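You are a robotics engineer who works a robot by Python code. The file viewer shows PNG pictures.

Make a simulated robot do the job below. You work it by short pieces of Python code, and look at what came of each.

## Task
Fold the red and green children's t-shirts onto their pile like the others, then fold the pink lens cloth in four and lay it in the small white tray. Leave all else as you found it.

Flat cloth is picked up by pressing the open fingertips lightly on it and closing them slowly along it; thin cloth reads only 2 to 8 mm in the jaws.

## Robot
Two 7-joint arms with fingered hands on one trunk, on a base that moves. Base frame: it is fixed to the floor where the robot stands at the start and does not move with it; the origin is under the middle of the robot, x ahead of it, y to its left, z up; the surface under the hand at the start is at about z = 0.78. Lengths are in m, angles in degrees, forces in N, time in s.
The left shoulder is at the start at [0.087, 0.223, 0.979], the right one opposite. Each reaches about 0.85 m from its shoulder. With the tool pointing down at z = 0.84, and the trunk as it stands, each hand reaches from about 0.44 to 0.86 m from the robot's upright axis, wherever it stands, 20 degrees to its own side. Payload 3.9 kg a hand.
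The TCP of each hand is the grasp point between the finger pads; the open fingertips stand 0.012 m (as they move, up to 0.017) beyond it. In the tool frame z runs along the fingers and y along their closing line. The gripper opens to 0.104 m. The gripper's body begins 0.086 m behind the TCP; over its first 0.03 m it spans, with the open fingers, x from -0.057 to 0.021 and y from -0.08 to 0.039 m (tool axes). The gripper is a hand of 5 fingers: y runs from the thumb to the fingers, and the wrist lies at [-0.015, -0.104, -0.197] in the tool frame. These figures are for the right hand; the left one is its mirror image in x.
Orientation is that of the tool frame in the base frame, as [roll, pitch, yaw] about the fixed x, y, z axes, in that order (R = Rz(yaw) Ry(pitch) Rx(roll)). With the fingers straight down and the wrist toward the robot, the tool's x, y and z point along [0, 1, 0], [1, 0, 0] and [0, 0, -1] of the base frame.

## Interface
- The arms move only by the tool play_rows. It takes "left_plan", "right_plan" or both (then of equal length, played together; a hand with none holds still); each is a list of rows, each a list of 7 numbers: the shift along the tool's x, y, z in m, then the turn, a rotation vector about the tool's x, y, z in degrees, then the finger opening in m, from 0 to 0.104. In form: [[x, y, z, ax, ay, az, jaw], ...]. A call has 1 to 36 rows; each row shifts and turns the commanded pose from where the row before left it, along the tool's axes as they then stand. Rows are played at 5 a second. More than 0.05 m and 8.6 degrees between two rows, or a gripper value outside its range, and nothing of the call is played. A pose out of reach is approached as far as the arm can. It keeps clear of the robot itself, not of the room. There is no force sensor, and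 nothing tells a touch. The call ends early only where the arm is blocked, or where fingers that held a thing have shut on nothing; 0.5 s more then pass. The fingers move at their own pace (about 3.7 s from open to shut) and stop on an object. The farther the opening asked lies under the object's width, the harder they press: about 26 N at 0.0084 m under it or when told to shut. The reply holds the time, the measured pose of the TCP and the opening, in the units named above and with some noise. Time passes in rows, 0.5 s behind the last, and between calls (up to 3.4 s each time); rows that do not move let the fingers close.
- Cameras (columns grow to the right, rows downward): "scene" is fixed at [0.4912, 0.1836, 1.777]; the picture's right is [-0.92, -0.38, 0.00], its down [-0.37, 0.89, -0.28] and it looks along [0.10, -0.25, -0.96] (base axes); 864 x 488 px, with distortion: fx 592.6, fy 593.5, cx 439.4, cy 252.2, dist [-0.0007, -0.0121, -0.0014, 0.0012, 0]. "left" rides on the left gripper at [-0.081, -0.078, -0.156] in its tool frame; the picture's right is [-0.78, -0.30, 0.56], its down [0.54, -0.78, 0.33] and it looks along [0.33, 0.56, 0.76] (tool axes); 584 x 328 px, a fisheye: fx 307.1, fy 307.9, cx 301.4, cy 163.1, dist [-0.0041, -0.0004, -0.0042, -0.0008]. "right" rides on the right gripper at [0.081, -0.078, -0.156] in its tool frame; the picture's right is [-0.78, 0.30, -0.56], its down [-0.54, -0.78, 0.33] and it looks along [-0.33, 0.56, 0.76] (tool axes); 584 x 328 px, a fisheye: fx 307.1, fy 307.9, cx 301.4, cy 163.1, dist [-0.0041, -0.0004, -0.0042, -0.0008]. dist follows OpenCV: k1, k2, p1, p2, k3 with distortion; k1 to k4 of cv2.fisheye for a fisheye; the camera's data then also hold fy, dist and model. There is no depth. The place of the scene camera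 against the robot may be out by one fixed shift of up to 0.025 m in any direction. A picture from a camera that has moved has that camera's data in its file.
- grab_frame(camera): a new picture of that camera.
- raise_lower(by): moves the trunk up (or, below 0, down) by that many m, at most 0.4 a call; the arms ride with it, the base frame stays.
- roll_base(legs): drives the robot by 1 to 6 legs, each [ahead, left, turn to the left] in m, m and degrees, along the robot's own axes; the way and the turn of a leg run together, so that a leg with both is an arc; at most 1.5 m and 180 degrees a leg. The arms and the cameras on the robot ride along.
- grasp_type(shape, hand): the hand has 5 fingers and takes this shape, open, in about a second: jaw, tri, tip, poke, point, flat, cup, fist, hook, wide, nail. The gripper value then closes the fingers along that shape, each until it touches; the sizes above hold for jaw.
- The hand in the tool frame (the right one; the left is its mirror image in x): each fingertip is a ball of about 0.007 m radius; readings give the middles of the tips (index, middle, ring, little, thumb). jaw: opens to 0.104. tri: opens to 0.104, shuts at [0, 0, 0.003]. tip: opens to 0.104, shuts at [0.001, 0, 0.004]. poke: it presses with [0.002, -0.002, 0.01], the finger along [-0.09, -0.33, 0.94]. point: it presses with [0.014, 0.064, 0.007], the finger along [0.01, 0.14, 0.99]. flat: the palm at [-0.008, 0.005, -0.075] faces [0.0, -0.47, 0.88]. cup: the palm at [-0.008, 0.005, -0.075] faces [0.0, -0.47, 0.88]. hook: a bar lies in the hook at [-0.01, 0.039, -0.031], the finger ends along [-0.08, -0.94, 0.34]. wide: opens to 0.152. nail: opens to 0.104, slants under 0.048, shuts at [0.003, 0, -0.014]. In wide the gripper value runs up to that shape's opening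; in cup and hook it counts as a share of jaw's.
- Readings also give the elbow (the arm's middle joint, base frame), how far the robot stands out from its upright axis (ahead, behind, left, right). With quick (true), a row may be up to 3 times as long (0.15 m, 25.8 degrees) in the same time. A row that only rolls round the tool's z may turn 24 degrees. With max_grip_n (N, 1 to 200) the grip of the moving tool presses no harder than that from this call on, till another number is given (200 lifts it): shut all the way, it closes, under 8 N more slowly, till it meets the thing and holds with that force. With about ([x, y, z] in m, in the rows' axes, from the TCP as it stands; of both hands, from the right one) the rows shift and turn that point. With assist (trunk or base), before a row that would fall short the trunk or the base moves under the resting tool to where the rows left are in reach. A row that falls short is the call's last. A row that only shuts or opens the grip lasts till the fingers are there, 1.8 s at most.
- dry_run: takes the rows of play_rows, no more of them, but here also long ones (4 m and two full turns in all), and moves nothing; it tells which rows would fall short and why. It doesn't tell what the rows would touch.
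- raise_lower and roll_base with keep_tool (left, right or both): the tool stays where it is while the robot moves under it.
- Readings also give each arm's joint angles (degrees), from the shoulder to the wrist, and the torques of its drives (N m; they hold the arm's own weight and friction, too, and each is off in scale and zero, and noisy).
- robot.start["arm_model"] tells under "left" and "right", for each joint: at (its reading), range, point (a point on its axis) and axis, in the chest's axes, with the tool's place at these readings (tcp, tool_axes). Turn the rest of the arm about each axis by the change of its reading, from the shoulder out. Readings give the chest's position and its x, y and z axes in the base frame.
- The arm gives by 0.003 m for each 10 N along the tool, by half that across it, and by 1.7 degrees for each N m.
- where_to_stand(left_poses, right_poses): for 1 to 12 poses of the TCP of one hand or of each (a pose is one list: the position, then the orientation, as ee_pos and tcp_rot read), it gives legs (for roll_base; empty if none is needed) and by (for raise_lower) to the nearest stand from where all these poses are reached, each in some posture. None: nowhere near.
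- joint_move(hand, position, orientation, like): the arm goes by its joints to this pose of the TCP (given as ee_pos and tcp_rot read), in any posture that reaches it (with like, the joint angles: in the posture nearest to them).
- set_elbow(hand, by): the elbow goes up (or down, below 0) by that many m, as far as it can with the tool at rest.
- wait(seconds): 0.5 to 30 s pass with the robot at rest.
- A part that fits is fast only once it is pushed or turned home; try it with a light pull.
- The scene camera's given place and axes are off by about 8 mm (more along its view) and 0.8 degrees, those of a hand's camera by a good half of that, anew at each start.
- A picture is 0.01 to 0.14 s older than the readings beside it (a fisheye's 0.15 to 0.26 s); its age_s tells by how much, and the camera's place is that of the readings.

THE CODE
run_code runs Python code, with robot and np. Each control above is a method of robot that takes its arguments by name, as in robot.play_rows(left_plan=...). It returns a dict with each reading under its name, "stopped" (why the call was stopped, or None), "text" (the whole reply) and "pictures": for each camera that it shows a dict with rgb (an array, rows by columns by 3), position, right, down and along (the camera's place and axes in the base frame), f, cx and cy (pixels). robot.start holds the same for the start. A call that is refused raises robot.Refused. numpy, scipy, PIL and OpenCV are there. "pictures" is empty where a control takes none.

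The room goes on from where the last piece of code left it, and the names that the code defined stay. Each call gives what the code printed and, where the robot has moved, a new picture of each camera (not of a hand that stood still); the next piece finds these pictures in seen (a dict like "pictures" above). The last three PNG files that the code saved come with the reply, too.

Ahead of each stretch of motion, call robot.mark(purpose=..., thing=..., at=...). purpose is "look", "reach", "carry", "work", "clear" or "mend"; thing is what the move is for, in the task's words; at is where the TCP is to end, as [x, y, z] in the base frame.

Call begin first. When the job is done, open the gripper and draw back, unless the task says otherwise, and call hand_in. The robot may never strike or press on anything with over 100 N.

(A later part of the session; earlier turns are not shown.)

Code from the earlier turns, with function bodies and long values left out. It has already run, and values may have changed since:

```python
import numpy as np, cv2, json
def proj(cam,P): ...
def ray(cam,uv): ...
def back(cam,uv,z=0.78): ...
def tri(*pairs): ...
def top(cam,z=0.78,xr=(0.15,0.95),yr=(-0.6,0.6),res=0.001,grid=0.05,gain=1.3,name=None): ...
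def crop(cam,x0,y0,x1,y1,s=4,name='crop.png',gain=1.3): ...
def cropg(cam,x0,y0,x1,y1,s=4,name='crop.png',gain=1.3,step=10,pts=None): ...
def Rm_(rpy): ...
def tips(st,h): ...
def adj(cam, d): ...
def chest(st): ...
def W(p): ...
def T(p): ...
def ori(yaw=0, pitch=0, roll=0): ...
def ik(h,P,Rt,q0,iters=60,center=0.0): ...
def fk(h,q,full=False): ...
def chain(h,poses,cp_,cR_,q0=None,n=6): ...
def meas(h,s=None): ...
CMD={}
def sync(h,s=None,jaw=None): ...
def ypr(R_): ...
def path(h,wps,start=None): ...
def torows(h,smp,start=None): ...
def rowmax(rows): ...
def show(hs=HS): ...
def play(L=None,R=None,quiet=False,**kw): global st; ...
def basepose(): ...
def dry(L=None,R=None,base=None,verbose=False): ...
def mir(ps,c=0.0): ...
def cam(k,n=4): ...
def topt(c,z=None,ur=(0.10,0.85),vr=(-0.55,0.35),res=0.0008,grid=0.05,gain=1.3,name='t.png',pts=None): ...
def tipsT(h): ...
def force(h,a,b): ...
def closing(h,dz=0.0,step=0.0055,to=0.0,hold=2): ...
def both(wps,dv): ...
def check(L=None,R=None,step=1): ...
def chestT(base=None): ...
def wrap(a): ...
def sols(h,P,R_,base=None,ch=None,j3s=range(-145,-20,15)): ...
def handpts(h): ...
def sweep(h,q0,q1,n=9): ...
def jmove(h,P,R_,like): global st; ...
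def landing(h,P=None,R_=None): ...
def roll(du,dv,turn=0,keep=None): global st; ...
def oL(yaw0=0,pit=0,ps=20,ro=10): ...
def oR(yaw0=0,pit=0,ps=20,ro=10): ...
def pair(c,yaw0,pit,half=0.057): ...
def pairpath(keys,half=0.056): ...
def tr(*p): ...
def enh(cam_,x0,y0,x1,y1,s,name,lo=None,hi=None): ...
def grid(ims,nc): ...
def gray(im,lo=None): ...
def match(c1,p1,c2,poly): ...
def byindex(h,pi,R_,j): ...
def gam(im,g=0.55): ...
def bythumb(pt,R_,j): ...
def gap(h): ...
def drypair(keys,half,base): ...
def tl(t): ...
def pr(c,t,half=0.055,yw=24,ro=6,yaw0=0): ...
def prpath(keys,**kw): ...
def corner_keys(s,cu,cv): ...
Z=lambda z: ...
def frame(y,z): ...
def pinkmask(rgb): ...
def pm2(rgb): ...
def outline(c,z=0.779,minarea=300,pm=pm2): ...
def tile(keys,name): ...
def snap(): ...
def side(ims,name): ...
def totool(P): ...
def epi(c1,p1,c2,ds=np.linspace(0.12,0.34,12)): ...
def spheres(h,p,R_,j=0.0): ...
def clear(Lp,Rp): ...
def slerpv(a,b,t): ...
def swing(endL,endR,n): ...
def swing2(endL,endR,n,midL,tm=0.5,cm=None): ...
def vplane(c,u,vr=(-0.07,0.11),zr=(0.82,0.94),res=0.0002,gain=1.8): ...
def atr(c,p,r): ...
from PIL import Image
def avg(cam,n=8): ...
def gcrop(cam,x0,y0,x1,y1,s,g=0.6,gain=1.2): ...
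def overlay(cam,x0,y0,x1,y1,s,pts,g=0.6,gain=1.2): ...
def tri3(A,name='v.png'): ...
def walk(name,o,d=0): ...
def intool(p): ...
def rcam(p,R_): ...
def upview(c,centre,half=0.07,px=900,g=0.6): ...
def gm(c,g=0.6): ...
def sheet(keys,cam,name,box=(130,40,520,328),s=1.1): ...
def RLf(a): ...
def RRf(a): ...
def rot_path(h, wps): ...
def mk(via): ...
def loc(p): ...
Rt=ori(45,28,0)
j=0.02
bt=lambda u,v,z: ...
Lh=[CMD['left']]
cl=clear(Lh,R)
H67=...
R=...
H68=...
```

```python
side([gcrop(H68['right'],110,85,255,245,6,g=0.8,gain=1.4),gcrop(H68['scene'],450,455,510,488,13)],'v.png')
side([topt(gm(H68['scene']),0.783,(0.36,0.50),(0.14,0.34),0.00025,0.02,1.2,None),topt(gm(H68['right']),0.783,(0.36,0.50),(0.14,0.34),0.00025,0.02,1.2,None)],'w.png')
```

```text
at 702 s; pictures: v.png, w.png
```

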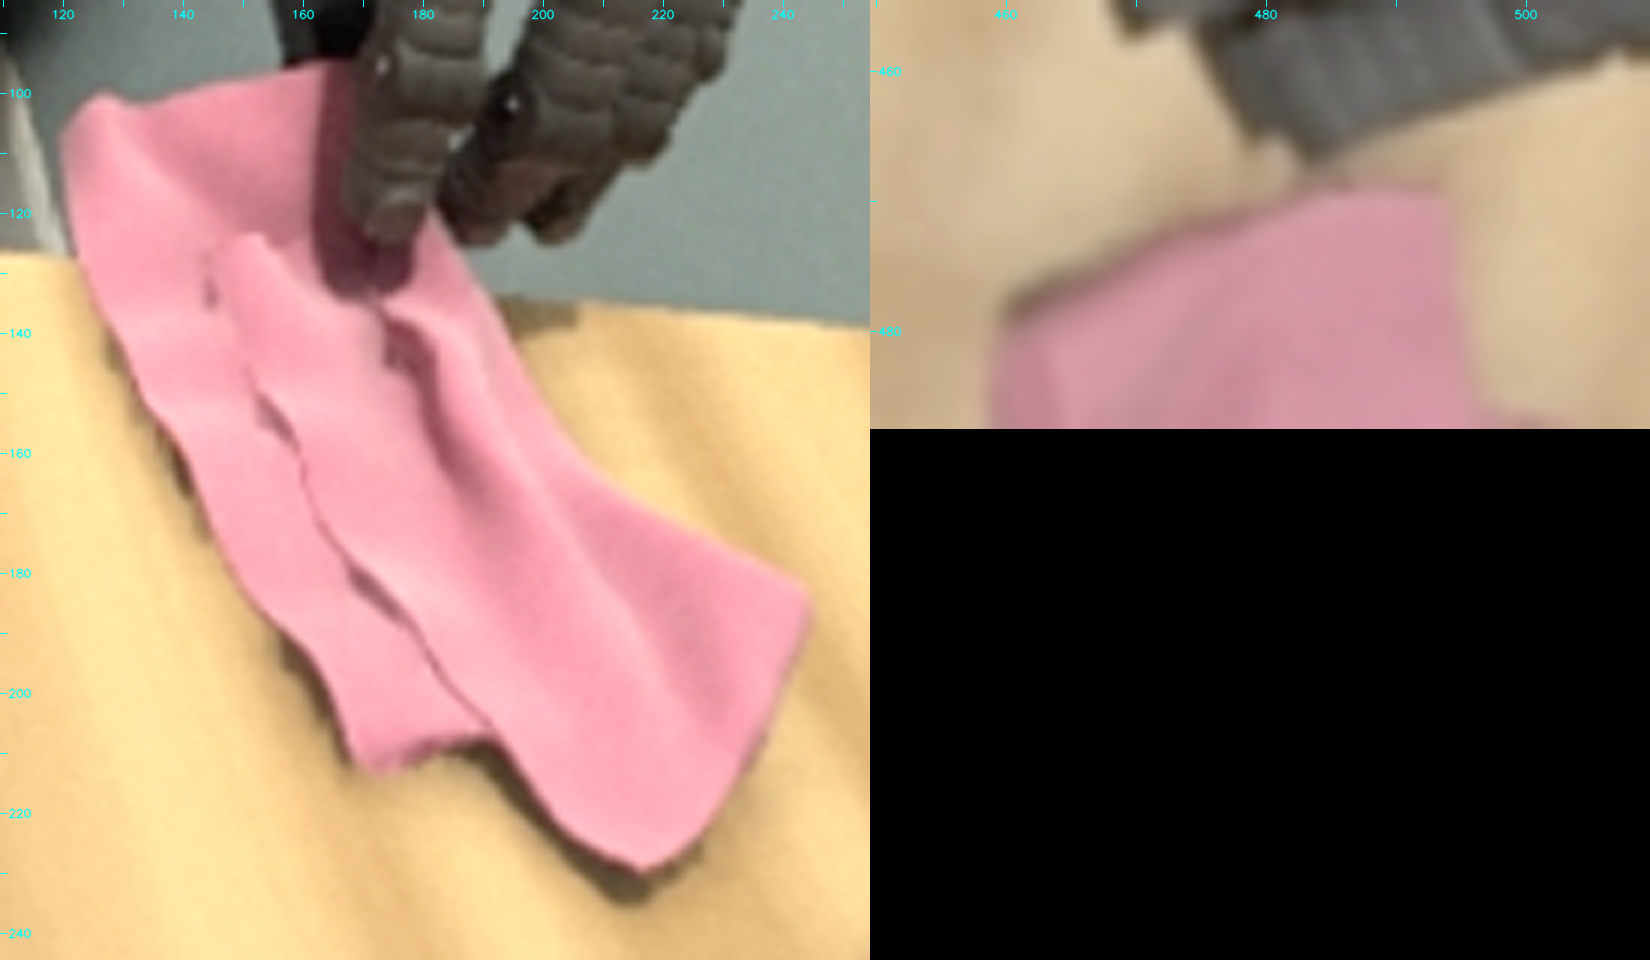

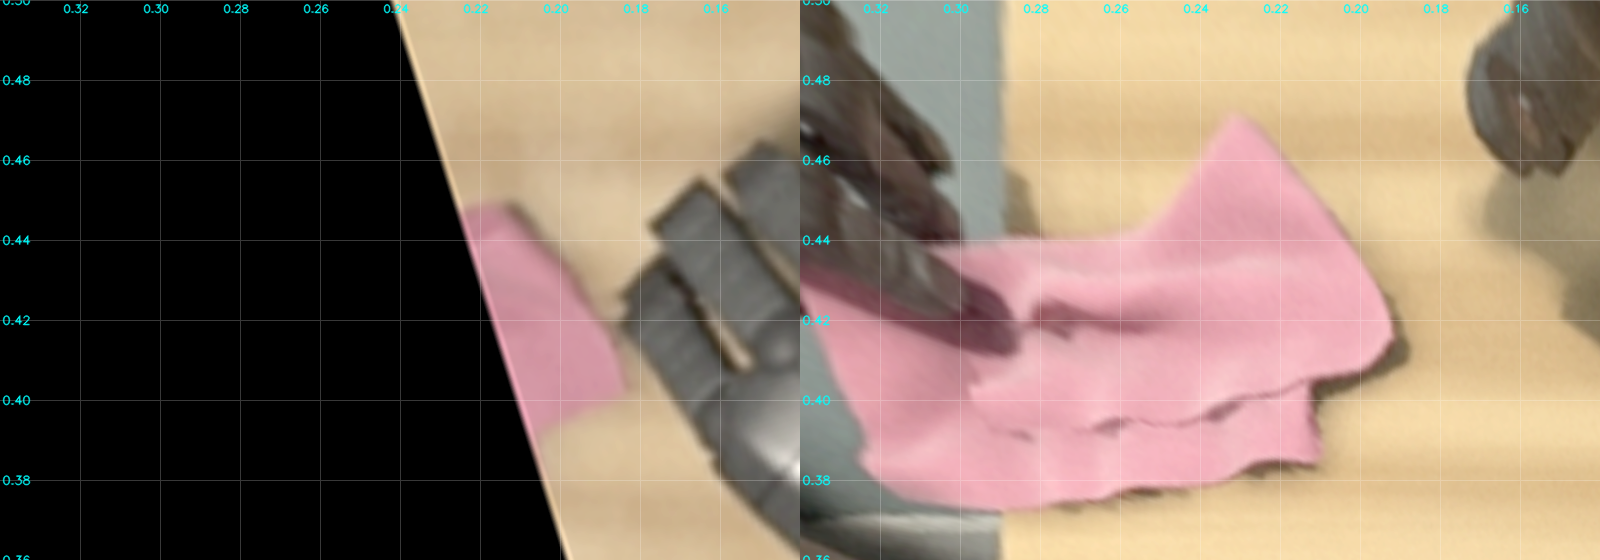

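```python
robot.mark(purpose='work',thing='pink lens cloth: slide the top layer into line',at=W([0.415,0.293,0.80]).tolist())
L=path('left',[(5,[0.420,0.306,0.794],ori(-90,50,0),0.03),(3,[0.419,0.322,0.794],ori(-86,50,0),0.036),(5,[0.412,0.372,0.795],ori(-76,52,0),0.04)])
R=path('right',[(5,bt(0.418,0.19,0.825),Rt,j),(6,bt(0.416,0.245,0.815),Rt,j),(2,bt(0.416,0.252,0.806),Rt,j)])
R2=path('right',[(3,bt(0.416,0.254,0.7885),Rt,j),(8,bt(0.407,0.281,0.7885),Rt,j)],start=R[-1])
print([c[0] for c in clear(L,R+R2)])
check(L,R+R2)
```

```text
[105, 97, 86, 75, 65, 59, 54, 49, 48, 51, 55, 60, 62, 61, 61, 59, 57, 54, 50, 45, 41, 37, 34, 32]
dry: right hand would fall short: row 22, 23 (row 22: the arm would meet the robot's body; short by 0.004 m and 0.0 degrees; the last pose is in reach with the trunk moved by -0.05 m; with assist the robot looks for a place from which the rows are in reach)
at 702 s; pictures: scene
```

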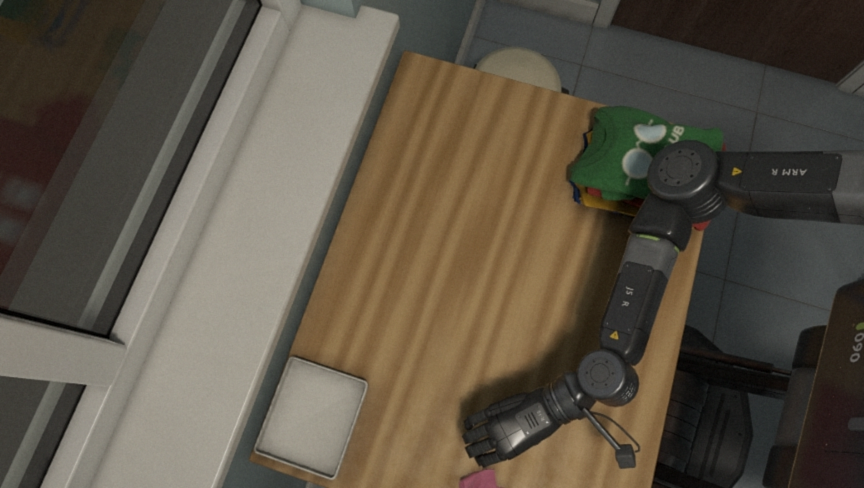

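```python
Rt=ori(62,28,0)
R=path('right',[(5,bt(0.418,0.18,0.825),ori(52,28,0),j),(6,bt(0.416,0.240,0.817),Rt,j),(2,bt(0.416,0.250,0.810),Rt,j)])
R2=path('right',[(3,bt(0.416,0.254,0.7885),Rt,j),(8,bt(0.407,0.284,0.7885),Rt,j)],start=R[-1])
cl=[c[0] for c in clear(L,R+R2)]; print(cl)
if check(L,R+R2) and min(cl)>10:
    ok=play(L,R,max_grip_n=12)
    H69={k:avg(k,5) for k in ['left','right']}
    side([topt(gm(H69['right']),0.783,(0.36,0.50),(0.16,0.34),0.0002,0.02,1.2,None),gcrop(H69['left'],280,110,440,230,5)],'v.png')
```

```text
[106, 99, 90, 80, 71, 65, 59, 54, 52, 52, 55, 58, 59, 57, 56, 53, 50, 46, 41, 37, 32, 28, 25, 23]
dry: every row is in reach
left pos [0.4125 0.3721 0.7921] ypr [-76.   52.2  -0.2] err mm [ 0.5  0.1 -2.9] open 0.0406 q [  26   46  -20   20  139 -111 -125] elbow [0.19 0.41 1.  ]
right pos [0.4234 0.2635 0.8215] ypr [61.7 28.1 -0.3] err mm [0.8 1.1 0.6] open 0.0197 q [ 55 -10 -95  69   9 -22  52] elbow [ 0.28 -0.2   1.01]
t 704.8 stopped None chest [-0.0017, -0.0239, 1.2014]
at 705 s; pictures: scene, right, left, v.png
```

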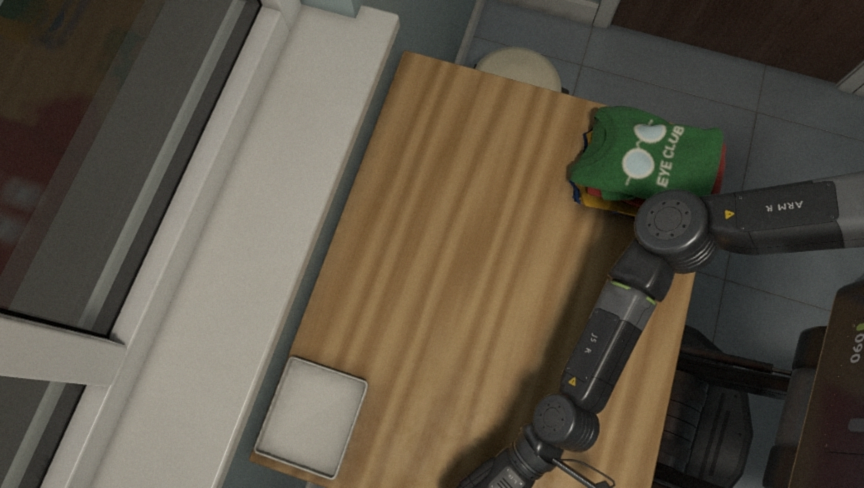

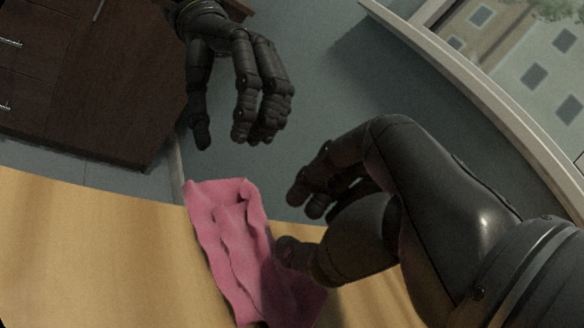

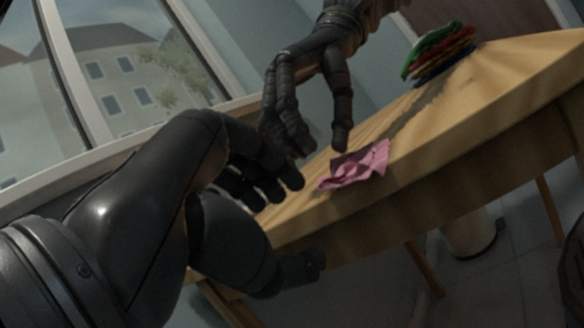

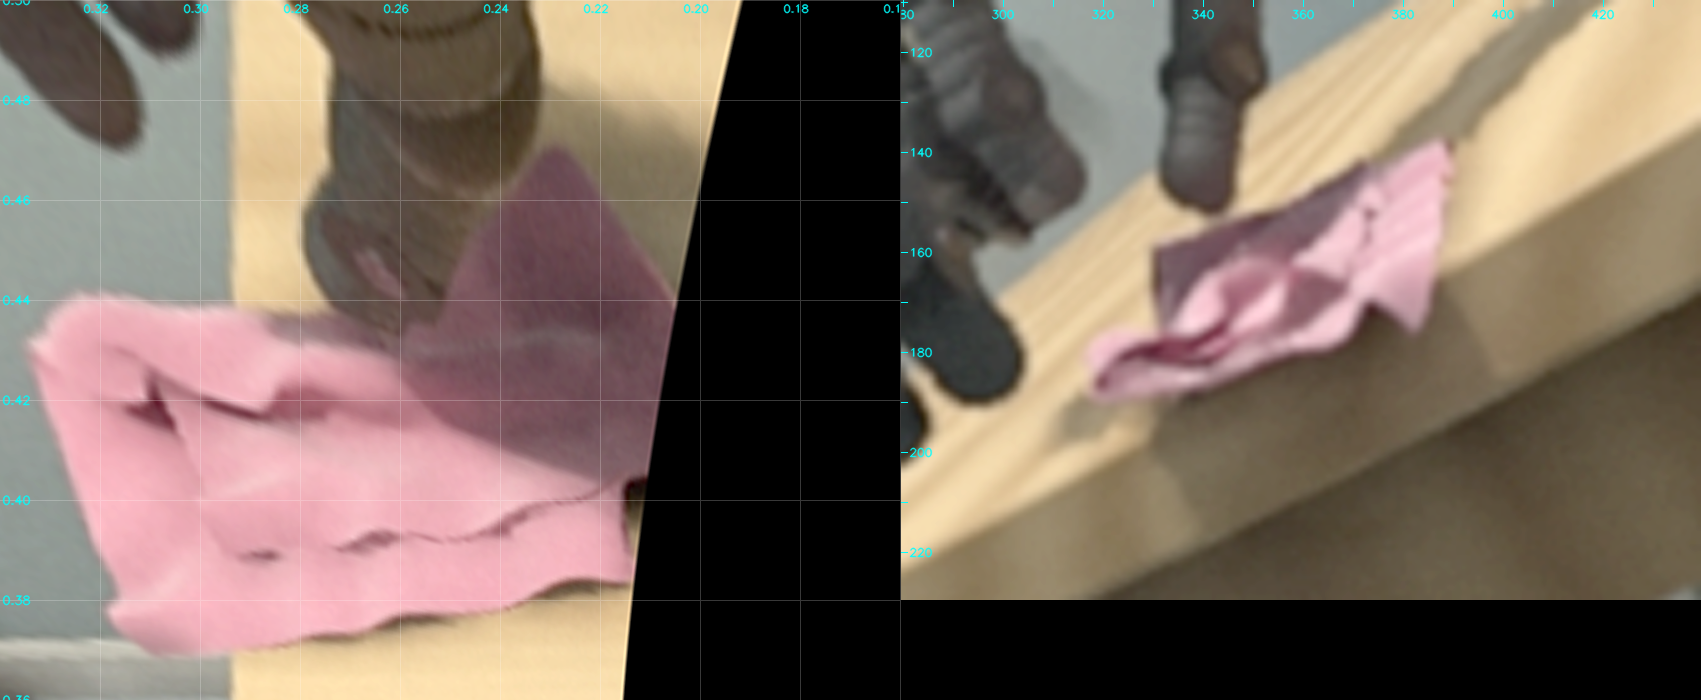

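```python
R2=path('right',[(2,bt(0.412,0.257,0.797),Rt,j),(2,bt(0.411,0.258,0.7888),Rt,j),(8,bt(0.402,0.282,0.7888),Rt,j)])
if check(None,R2):
    ok=play(None,R2)
    print(np.round(tipsT('right')[4],4))
    H70={k:avg(k,5) for k in ['left','right']}
    side([topt(gm(H70['right']),0.783,(0.36,0.50),(0.18,0.36),0.0002,0.02,1.2,None),gcrop(H70['left'],280,110,440,230,5)],'v.png')
```

```text
dry: every row is in reach
right pos [0.4101 0.2955 0.8023] ypr [61.8 28.1 -0.3] err mm [1.5 1.1 2.6] open 0.0203 q [ 50 -16 -94  61   6 -21  51] elbow [ 0.26 -0.16  1.  ]
t 707.4 stopped None chest [-0.0021, -0.0242, 1.2014]
[0.4034 0.2827 0.791 ]
at 708 s; pictures: scene, right, v.png
```

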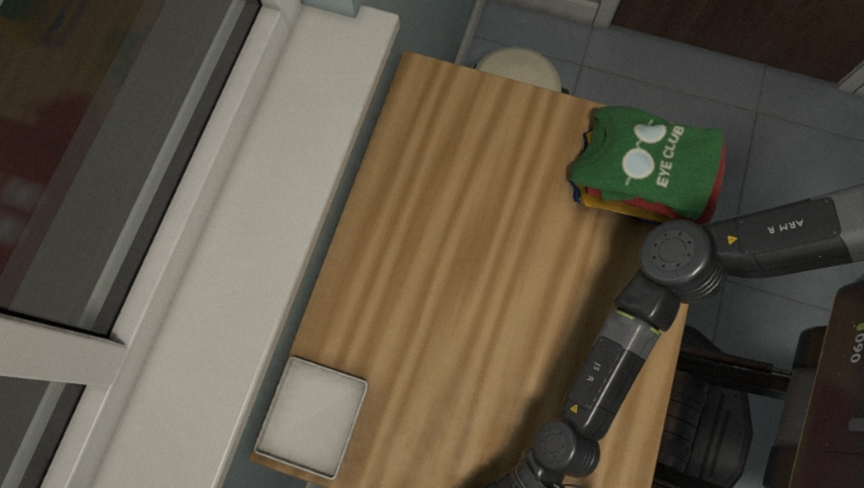

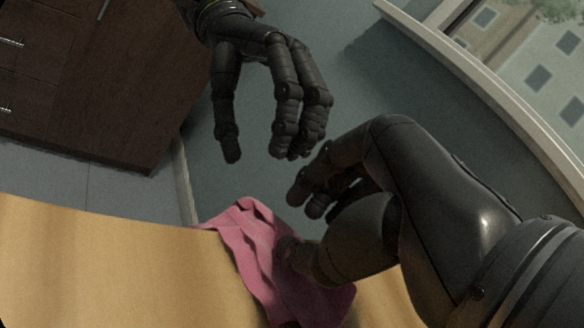

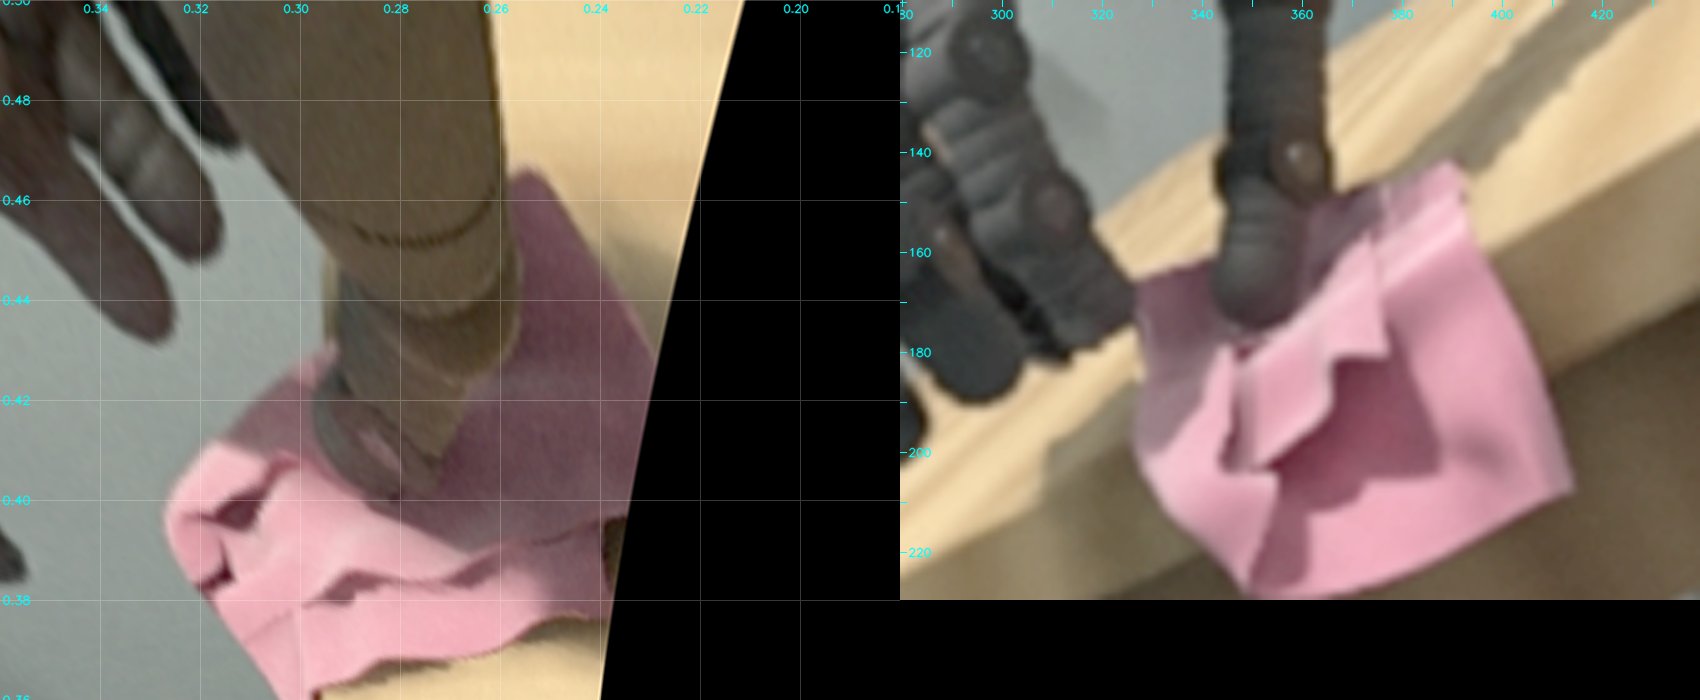

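```python
side([gcrop(H70['right'],190,185,310,290,8,g=0.6,gain=1.3),gcrop(H70['left'],315,135,425,240,8)],'v.png')
```

```text
at 708 s; pictures: v.png
```

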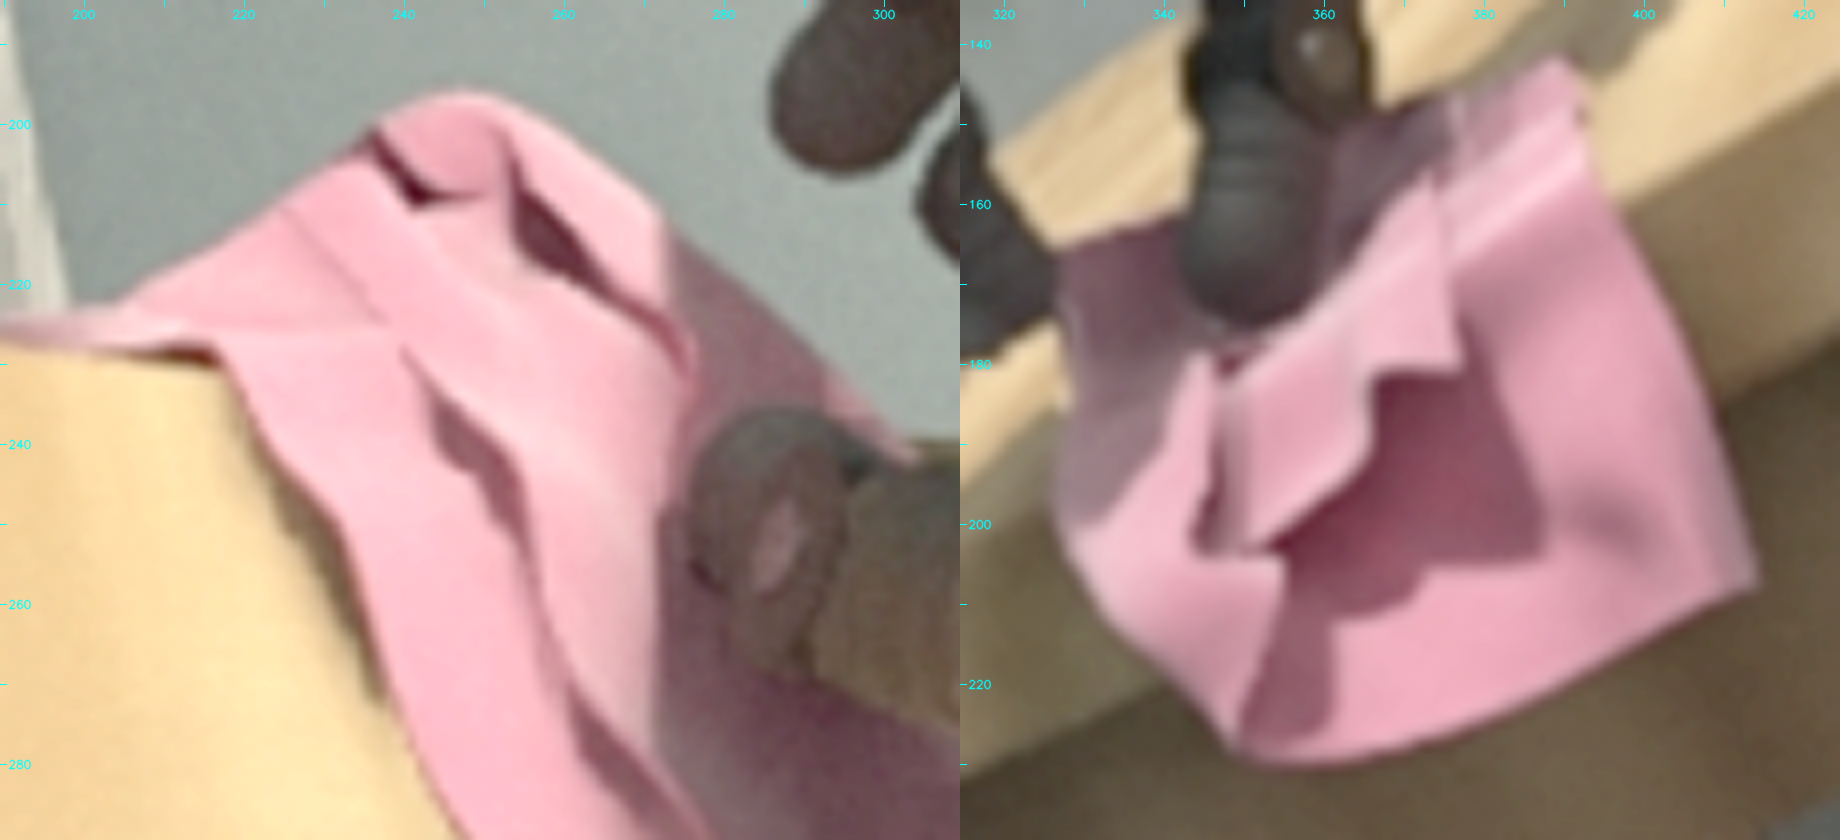

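```python
l,r=H70['left'],H70['right']
for n,a,b in [('thumb',(351,166),(284,246)),('B',(377,180),(225,210)),('B2',(366,181),(233,205)),('e3',(366,191),(236,204)),('e4',(352,203),(242,211)),('pleat',(355,205),(237,200)),('pleat in',(344,203),(251,208)),('C',(414,207),(186,227)),('edge w',(398,163),(217,228)),('D',(391,142),(268,327))]:
    print(n,end=' '); tr((l,a),(r,b))
print(np.round(tipsT('left'),4))
Image.fromarray(upview(l,[0.39,0.305,0.775],half=0.05)).save('v.png')
```

```text
thumb [0.4044 0.2852 0.7917] [[3.2, 1.1], [4.0, -2.6]]
B [0.378  0.317  0.7785] [[2.7, 0.6], [2.9, -1.4]]
B2 [0.3838 0.3201 0.7819] [[3.8, 1.0], [3.9, -2.1]]
e3 [0.3879 0.3237 0.7776] [[1.2, 0.3], [1.2, -0.7]]
e4 [0.3999 0.3252 0.7727] [[5.2, 1.4], [5.0, -2.8]]
pleat [0.3958 0.3326 0.7734] [[3.3, 0.9], [3.1, -1.7]]
pleat in [0.4054 0.3262 0.776 ] [[4.6, 1.4], [4.4, -2.6]]
C [0.3639 0.3206 0.7492] [[1.9, 0.1], [1.9, -0.6]]
edge w [0.3647 0.3002 0.7796] [[-0.2, -0.0], [-0.2, 0.1]]
D [0.377  0.2388 0.785 ] [[3.2, 0.5], [5.5, -2.7]]
[[0.411  0.351  0.811 ]
 [0.428  0.3565 0.8116]
 [0.4442 0.3615 0.8136]
 [0.4556 0.3735 0.8224]
 [0.4091 0.385  0.7692]]
view dir [ 0.41 -0.89 -0.22] right [-0.91 -0.42  0.  ]
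at 708 s; pictures: v.png
```

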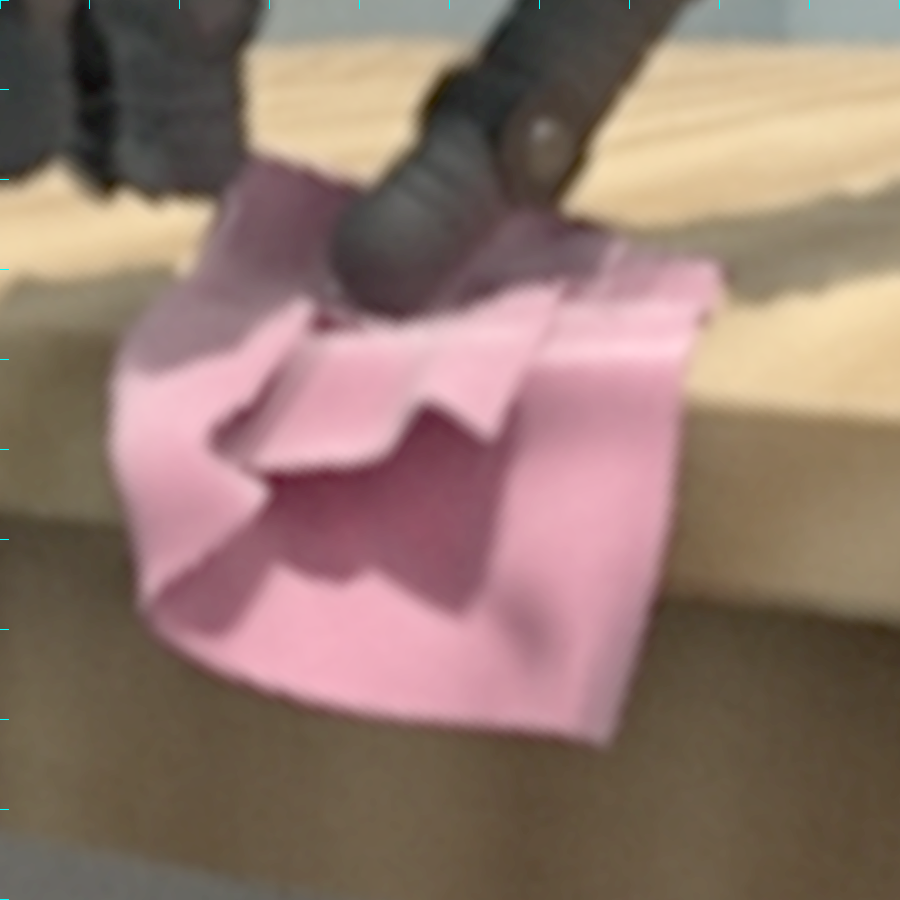

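```python
robot.mark(purpose='work',thing='pink lens cloth: draw it back and pin its lower layer',at=W([0.40,0.222,0.80]).tolist())
R=path('right',[(10,bt(0.413,0.246,0.7888),Rt,j),(2,bt(0.412,0.244,0.803),Rt,j)])
Rt2=ori(60,31,0); j2=0.012
R+=path('right',[(5,bythumb([0.392,0.205,0.812],Rt2,j2),Rt2,j2)],start=R[-1])
if check(None,R):
    ok=play(None,R)
    print(np.round(tipsT('right')[4],4))
    H71={k:avg(k,5) for k in ['left','right']}
    side([topt(gm(H71['right']),0.783,(0.36,0.50),(0.16,0.34),0.0002,0.02,1.2,None),gcrop(H71['left'],280,110,440,230,5)],'v.png')
```

```text
dry: every row is in reach
right pos [0.3981 0.2146 0.8219] ypr [59.9 31.1 -0.2] err mm [1.1 0.9 0.4] open 0.0122 q [ 47   0 -90  84  -2 -27  52] elbow [ 0.25 -0.25  0.97]
t 711.4 stopped None chest [-0.0019, -0.0244, 1.2016]
[0.3938 0.2082 0.8151]
at 711 s; pictures: scene, right, v.png
```

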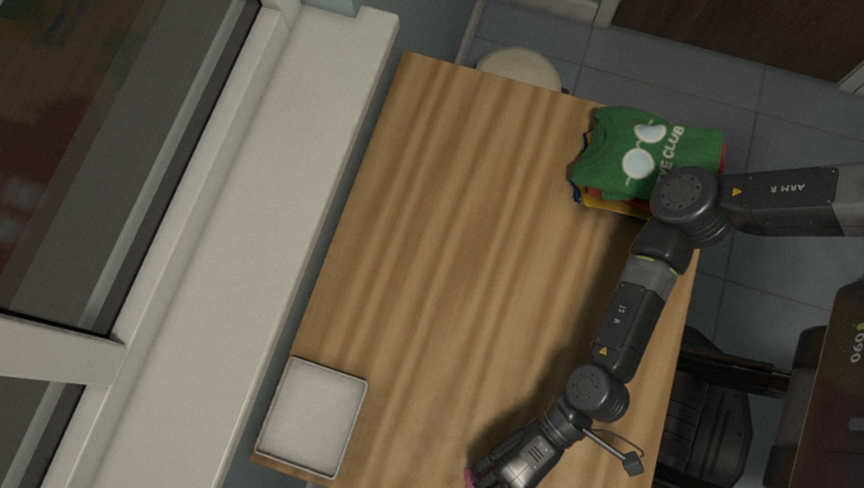

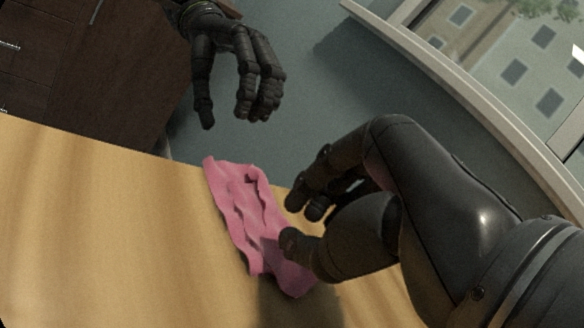

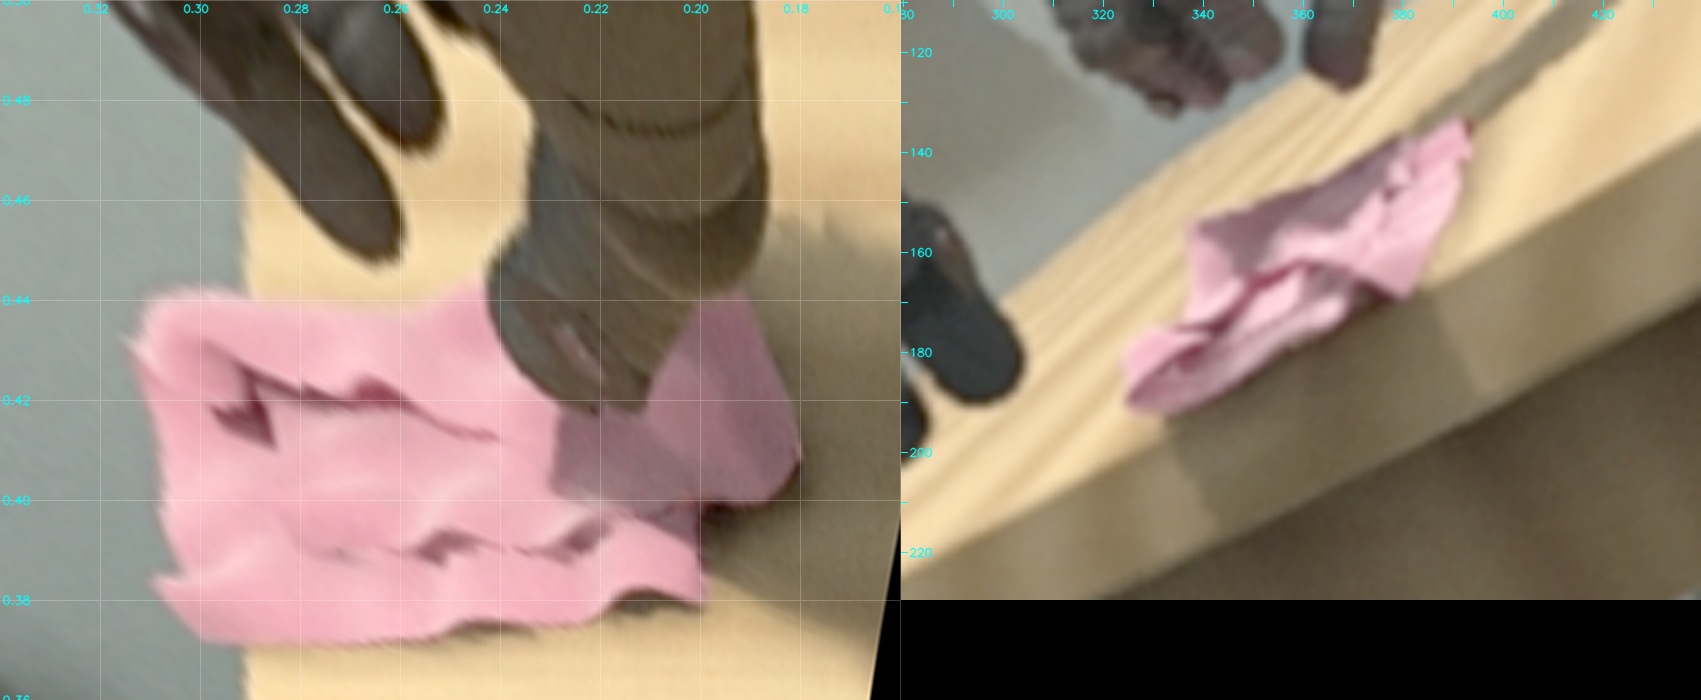

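```python
R=path('right',[(3,bythumb([0.384,0.210,0.797],Rt2,j2),Rt2,j2),(3,bythumb([0.383,0.210,0.7855],Rt2,j2),Rt2,j2)])
for ro in (8,-8):
    R_=ori(-78,35,ro); print(ro,np.round(R_[:,0],2))
Rs=ori(-78,35,8) if ori(-78,35,8)[2,0]>0 else ori(-78,35,-8); js=0.05
bi=lambda u,v,z: byindex('left',[u,v,z],Rs,js)
print(np.round(bi(0.40,0.258,0.787),4), np.round(bi(0.40,0.258,0.787)+Rs@[0,-0.0325,0.003],4))
L=path('left',[(5,bi(0.402,0.305,0.815),Rs,js),(5,bi(0.400,0.260,0.803),Rs,js),(2,bi(0.400,0.259,0.797),Rs,js)])
cl=[c[0] for c in clear(L,R)]; print(cl)
if check(L,R) and min(cl)>2:
    ok=play(L,R)
    print(np.round(tipsT('right')[4],4)); print(np.round(tipsT('left'),4))
    H72={k:avg(k,5) for k in ['left','right']}
    side([topt(gm(H72['right']),0.783,(0.36,0.50),(0.16,0.34),0.0002,0.02,1.2,None),gcrop(H72['left'],240,110,440,280,4)],'v.png')
```

```text
8 [0.97 0.21 0.14]
-8 [ 0.97  0.21 -0.14]
[0.4015 0.2879 0.7726] [0.3992 0.3129 0.7517]
[102, 91, 79, 67, 56, 47, 36, 25, 16, 10, 10, 9]
dry: every row is in reach
left pos [0.401  0.2876 0.7812] ypr [-78.1  35.1   7.8] err mm [-0.5 -1.2 -1.4] open 0.0493 q [  -1   57  -16   74  139  -70 -118] elbow [0.09 0.46 1.02]
right pos [0.3886 0.2204 0.7996] ypr [60.  31.4 -0.3] err mm [0.6 1.7 4.6] open 0.0124 q [ 43  -1 -90  81  -5 -25  52] elbow [ 0.24 -0.25  0.96]
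t 714.3 stopped None chest [-0.0027, -0.0249, 1.2014]
[0.3852 0.2134 0.7902]
[[0.3989 0.2577 0.7959]
 [0.4155 0.2611 0.798 ]
 [0.431  0.2664 0.8025]
 [0.4416 0.2738 0.8161]
 [0.3993 0.3137 0.7597]]
at 714 s; pictures: scene, right, left, v.png
```

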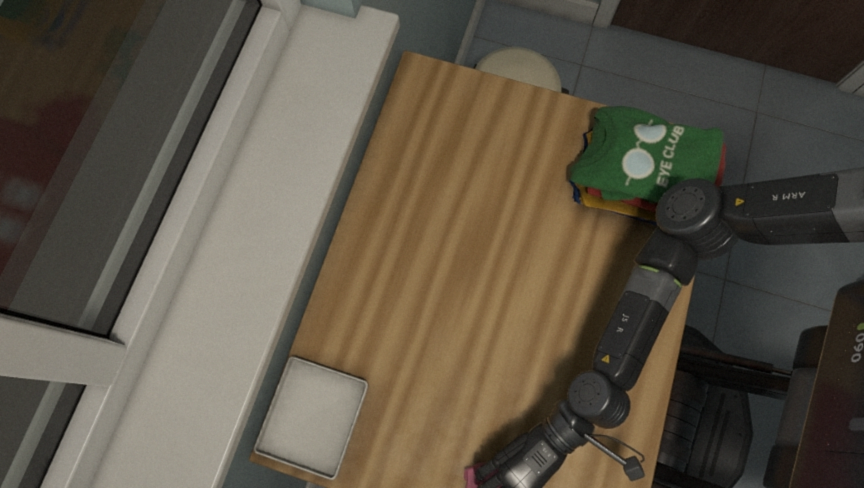

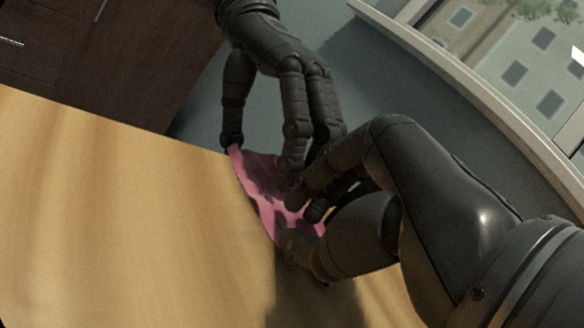

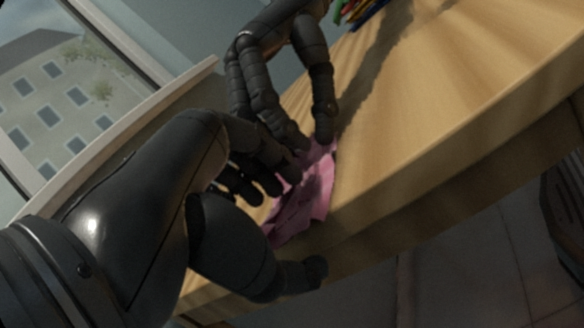

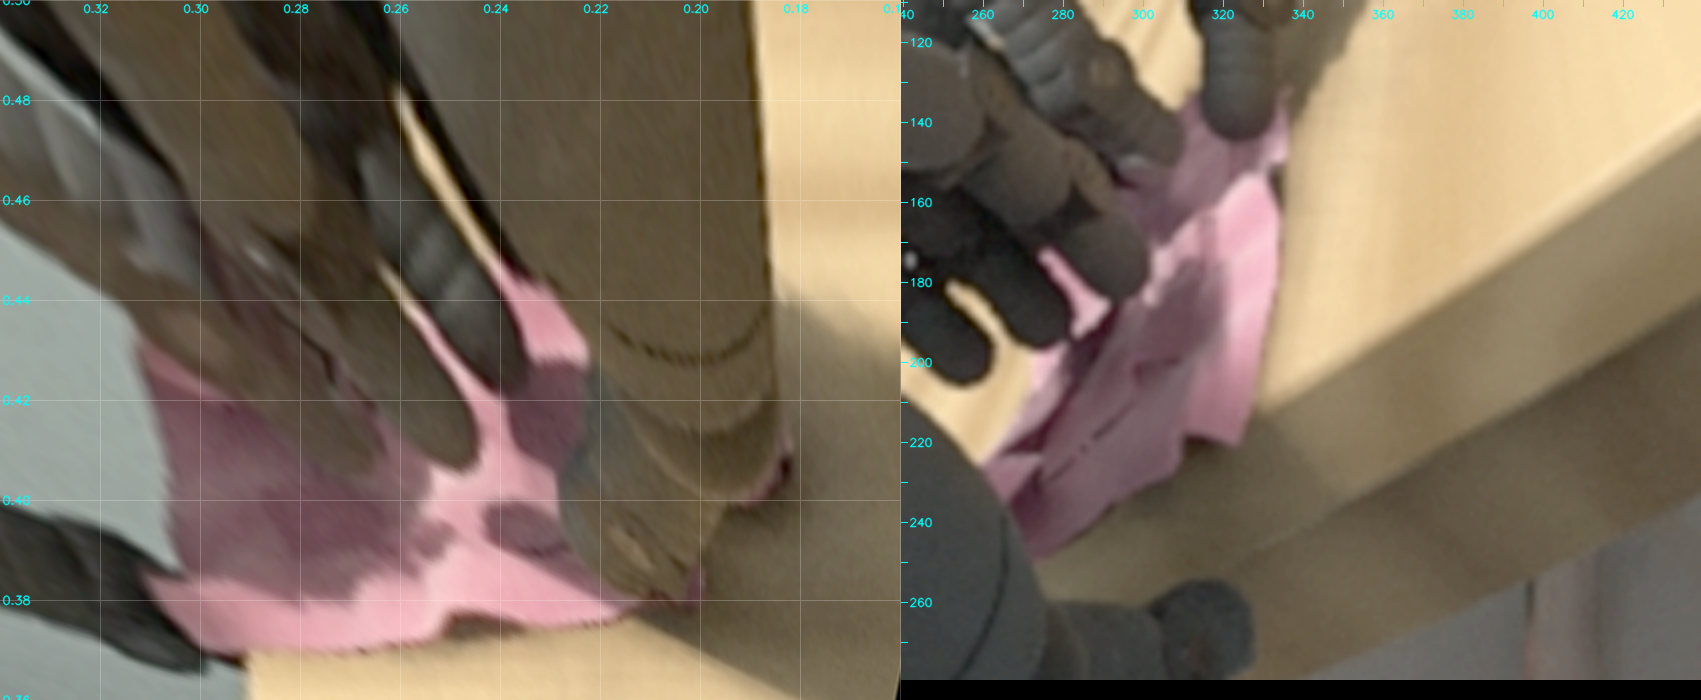

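```python
robot.mark(purpose='work',thing='pink lens cloth: slide the top layer into line',at=W(bi(0.395,0.283,0.788)).tolist())
L=path('left',[(3,bi(0.400,0.259,0.7885),Rs,js),(1,None,None,None)])
ok=play(L); print(np.round(tipsT('left')[0],4))
e=meas('left')[0][2]-CMD['left'][0][2]
zs=0.7885 if e>-0.0004 else 0.787
print(e,zs)
L=path('left',[(1,bi(0.400,0.259,zs),Rs,js),(8,bi(0.395,0.284,zs),Rs,js)])
ok=play(L); print(np.round(tipsT('left')[0],4)); show(['right'])
H73={k:avg(k,5) for k in ['left','right']}
side([topt(gm(H73['right']),0.783,(0.36,0.50),(0.16,0.34),0.0002,0.02,1.2,None),gcrop(H73['left'],240,110,440,280,4)],'v.png')
```

```text
left pos [0.4009 0.2879 0.7727] ypr [-78.   35.2   7.8] err mm [-0.6 -1.  -1.4] open 0.0496 q [   0   56  -16   72  138  -71 -119] elbow [0.09 0.46 1.01]
t 715.6 stopped None chest [-0.0026, -0.0248, 1.2014]
[0.3988 0.2579 0.7874]
-0.001364270845207849 0.787
left pos [0.3959 0.3118 0.7723] ypr [-78.   35.4   7.8] err mm [-0.6 -2.1 -0.3] open 0.0503 q [  -1   56  -15   68  139  -75 -121] elbow [0.09 0.46 1.01]
t 717.6 stopped None chest [-0.0028, -0.025, 1.2014]
[0.3935 0.2808 0.787 ]
right pos [0.3891 0.2212 0.8006] ypr [60.  31.5 -0.3] err mm [1.  2.5 5.6] open 0.0134 q [ 43  -1 -89  81  -6 -24  52] elbow [ 0.24 -0.25  0.96]
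t 717.6 stopped None chest [-0.0028, -0.025, 1.2014]
at 718 s; pictures: scene, left, v.png
```

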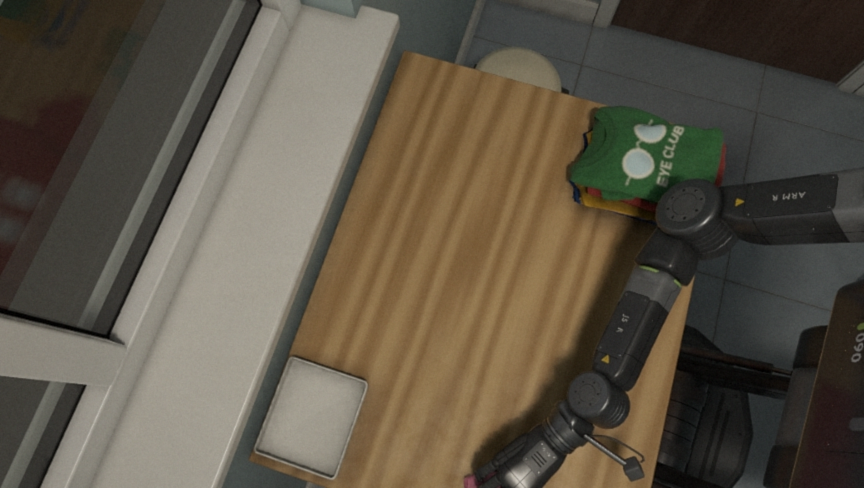

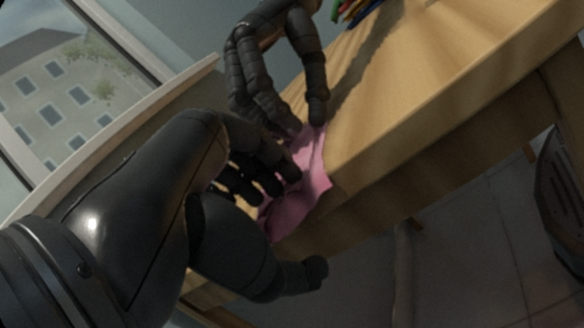

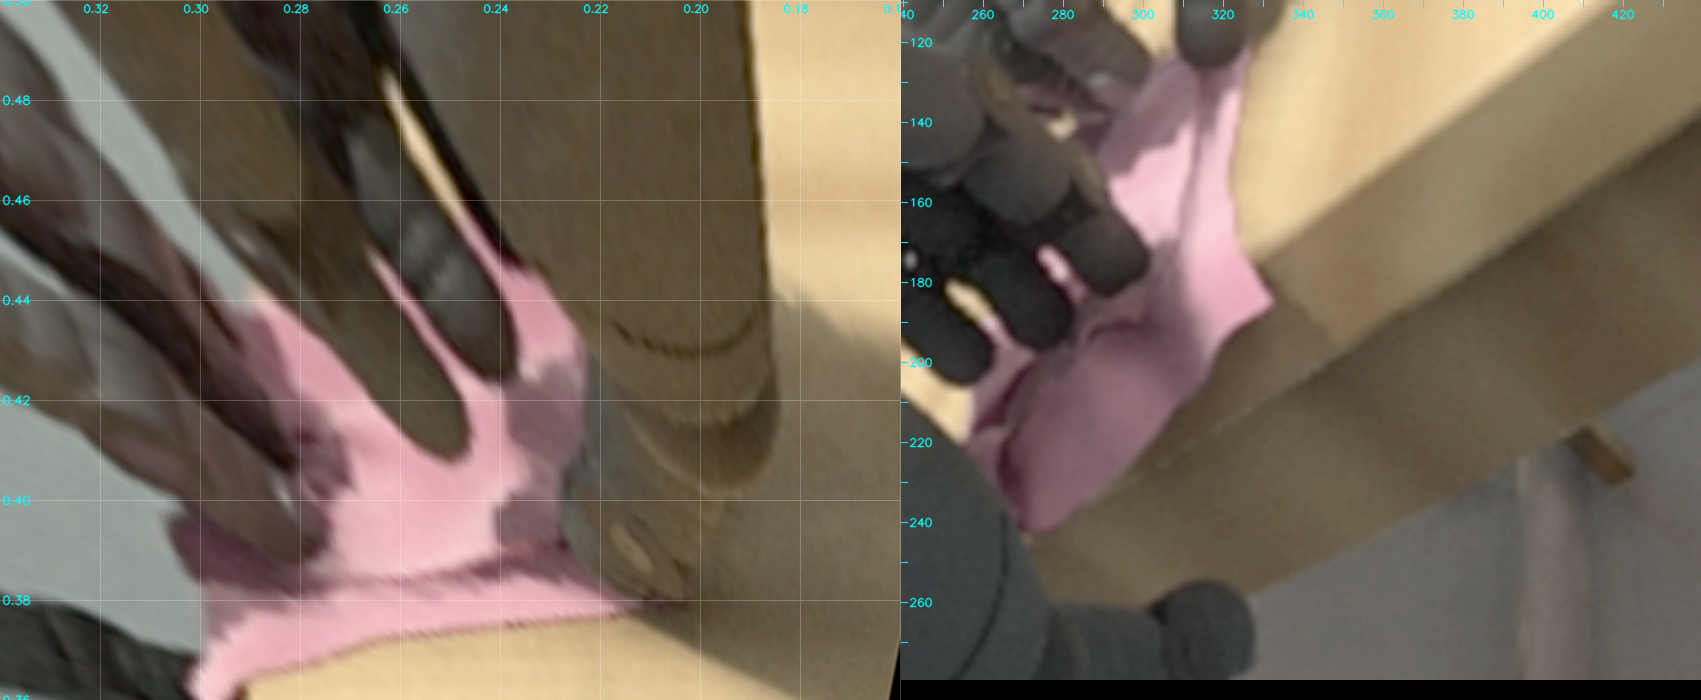

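```python
side([gcrop(H73['left'],245,110,350,255,6,g=0.5,gain=1.4),gcrop(H72['left'],245,110,350,255,6,g=0.5,gain=1.4)],'v.png')
side([gcrop(H73['right'],215,135,345,295,6,g=0.5,gain=1.3),gcrop(H72['right'],215,135,345,295,6,g=0.5,gain=1.3)],'w.png')
side([gcrop(H71['scene'] if 'scene' in H71 else avg('scene'),440,440,510,488,10)],'x.png')
```

```text
at 718 s; pictures: v.png, w.png, x.png
```

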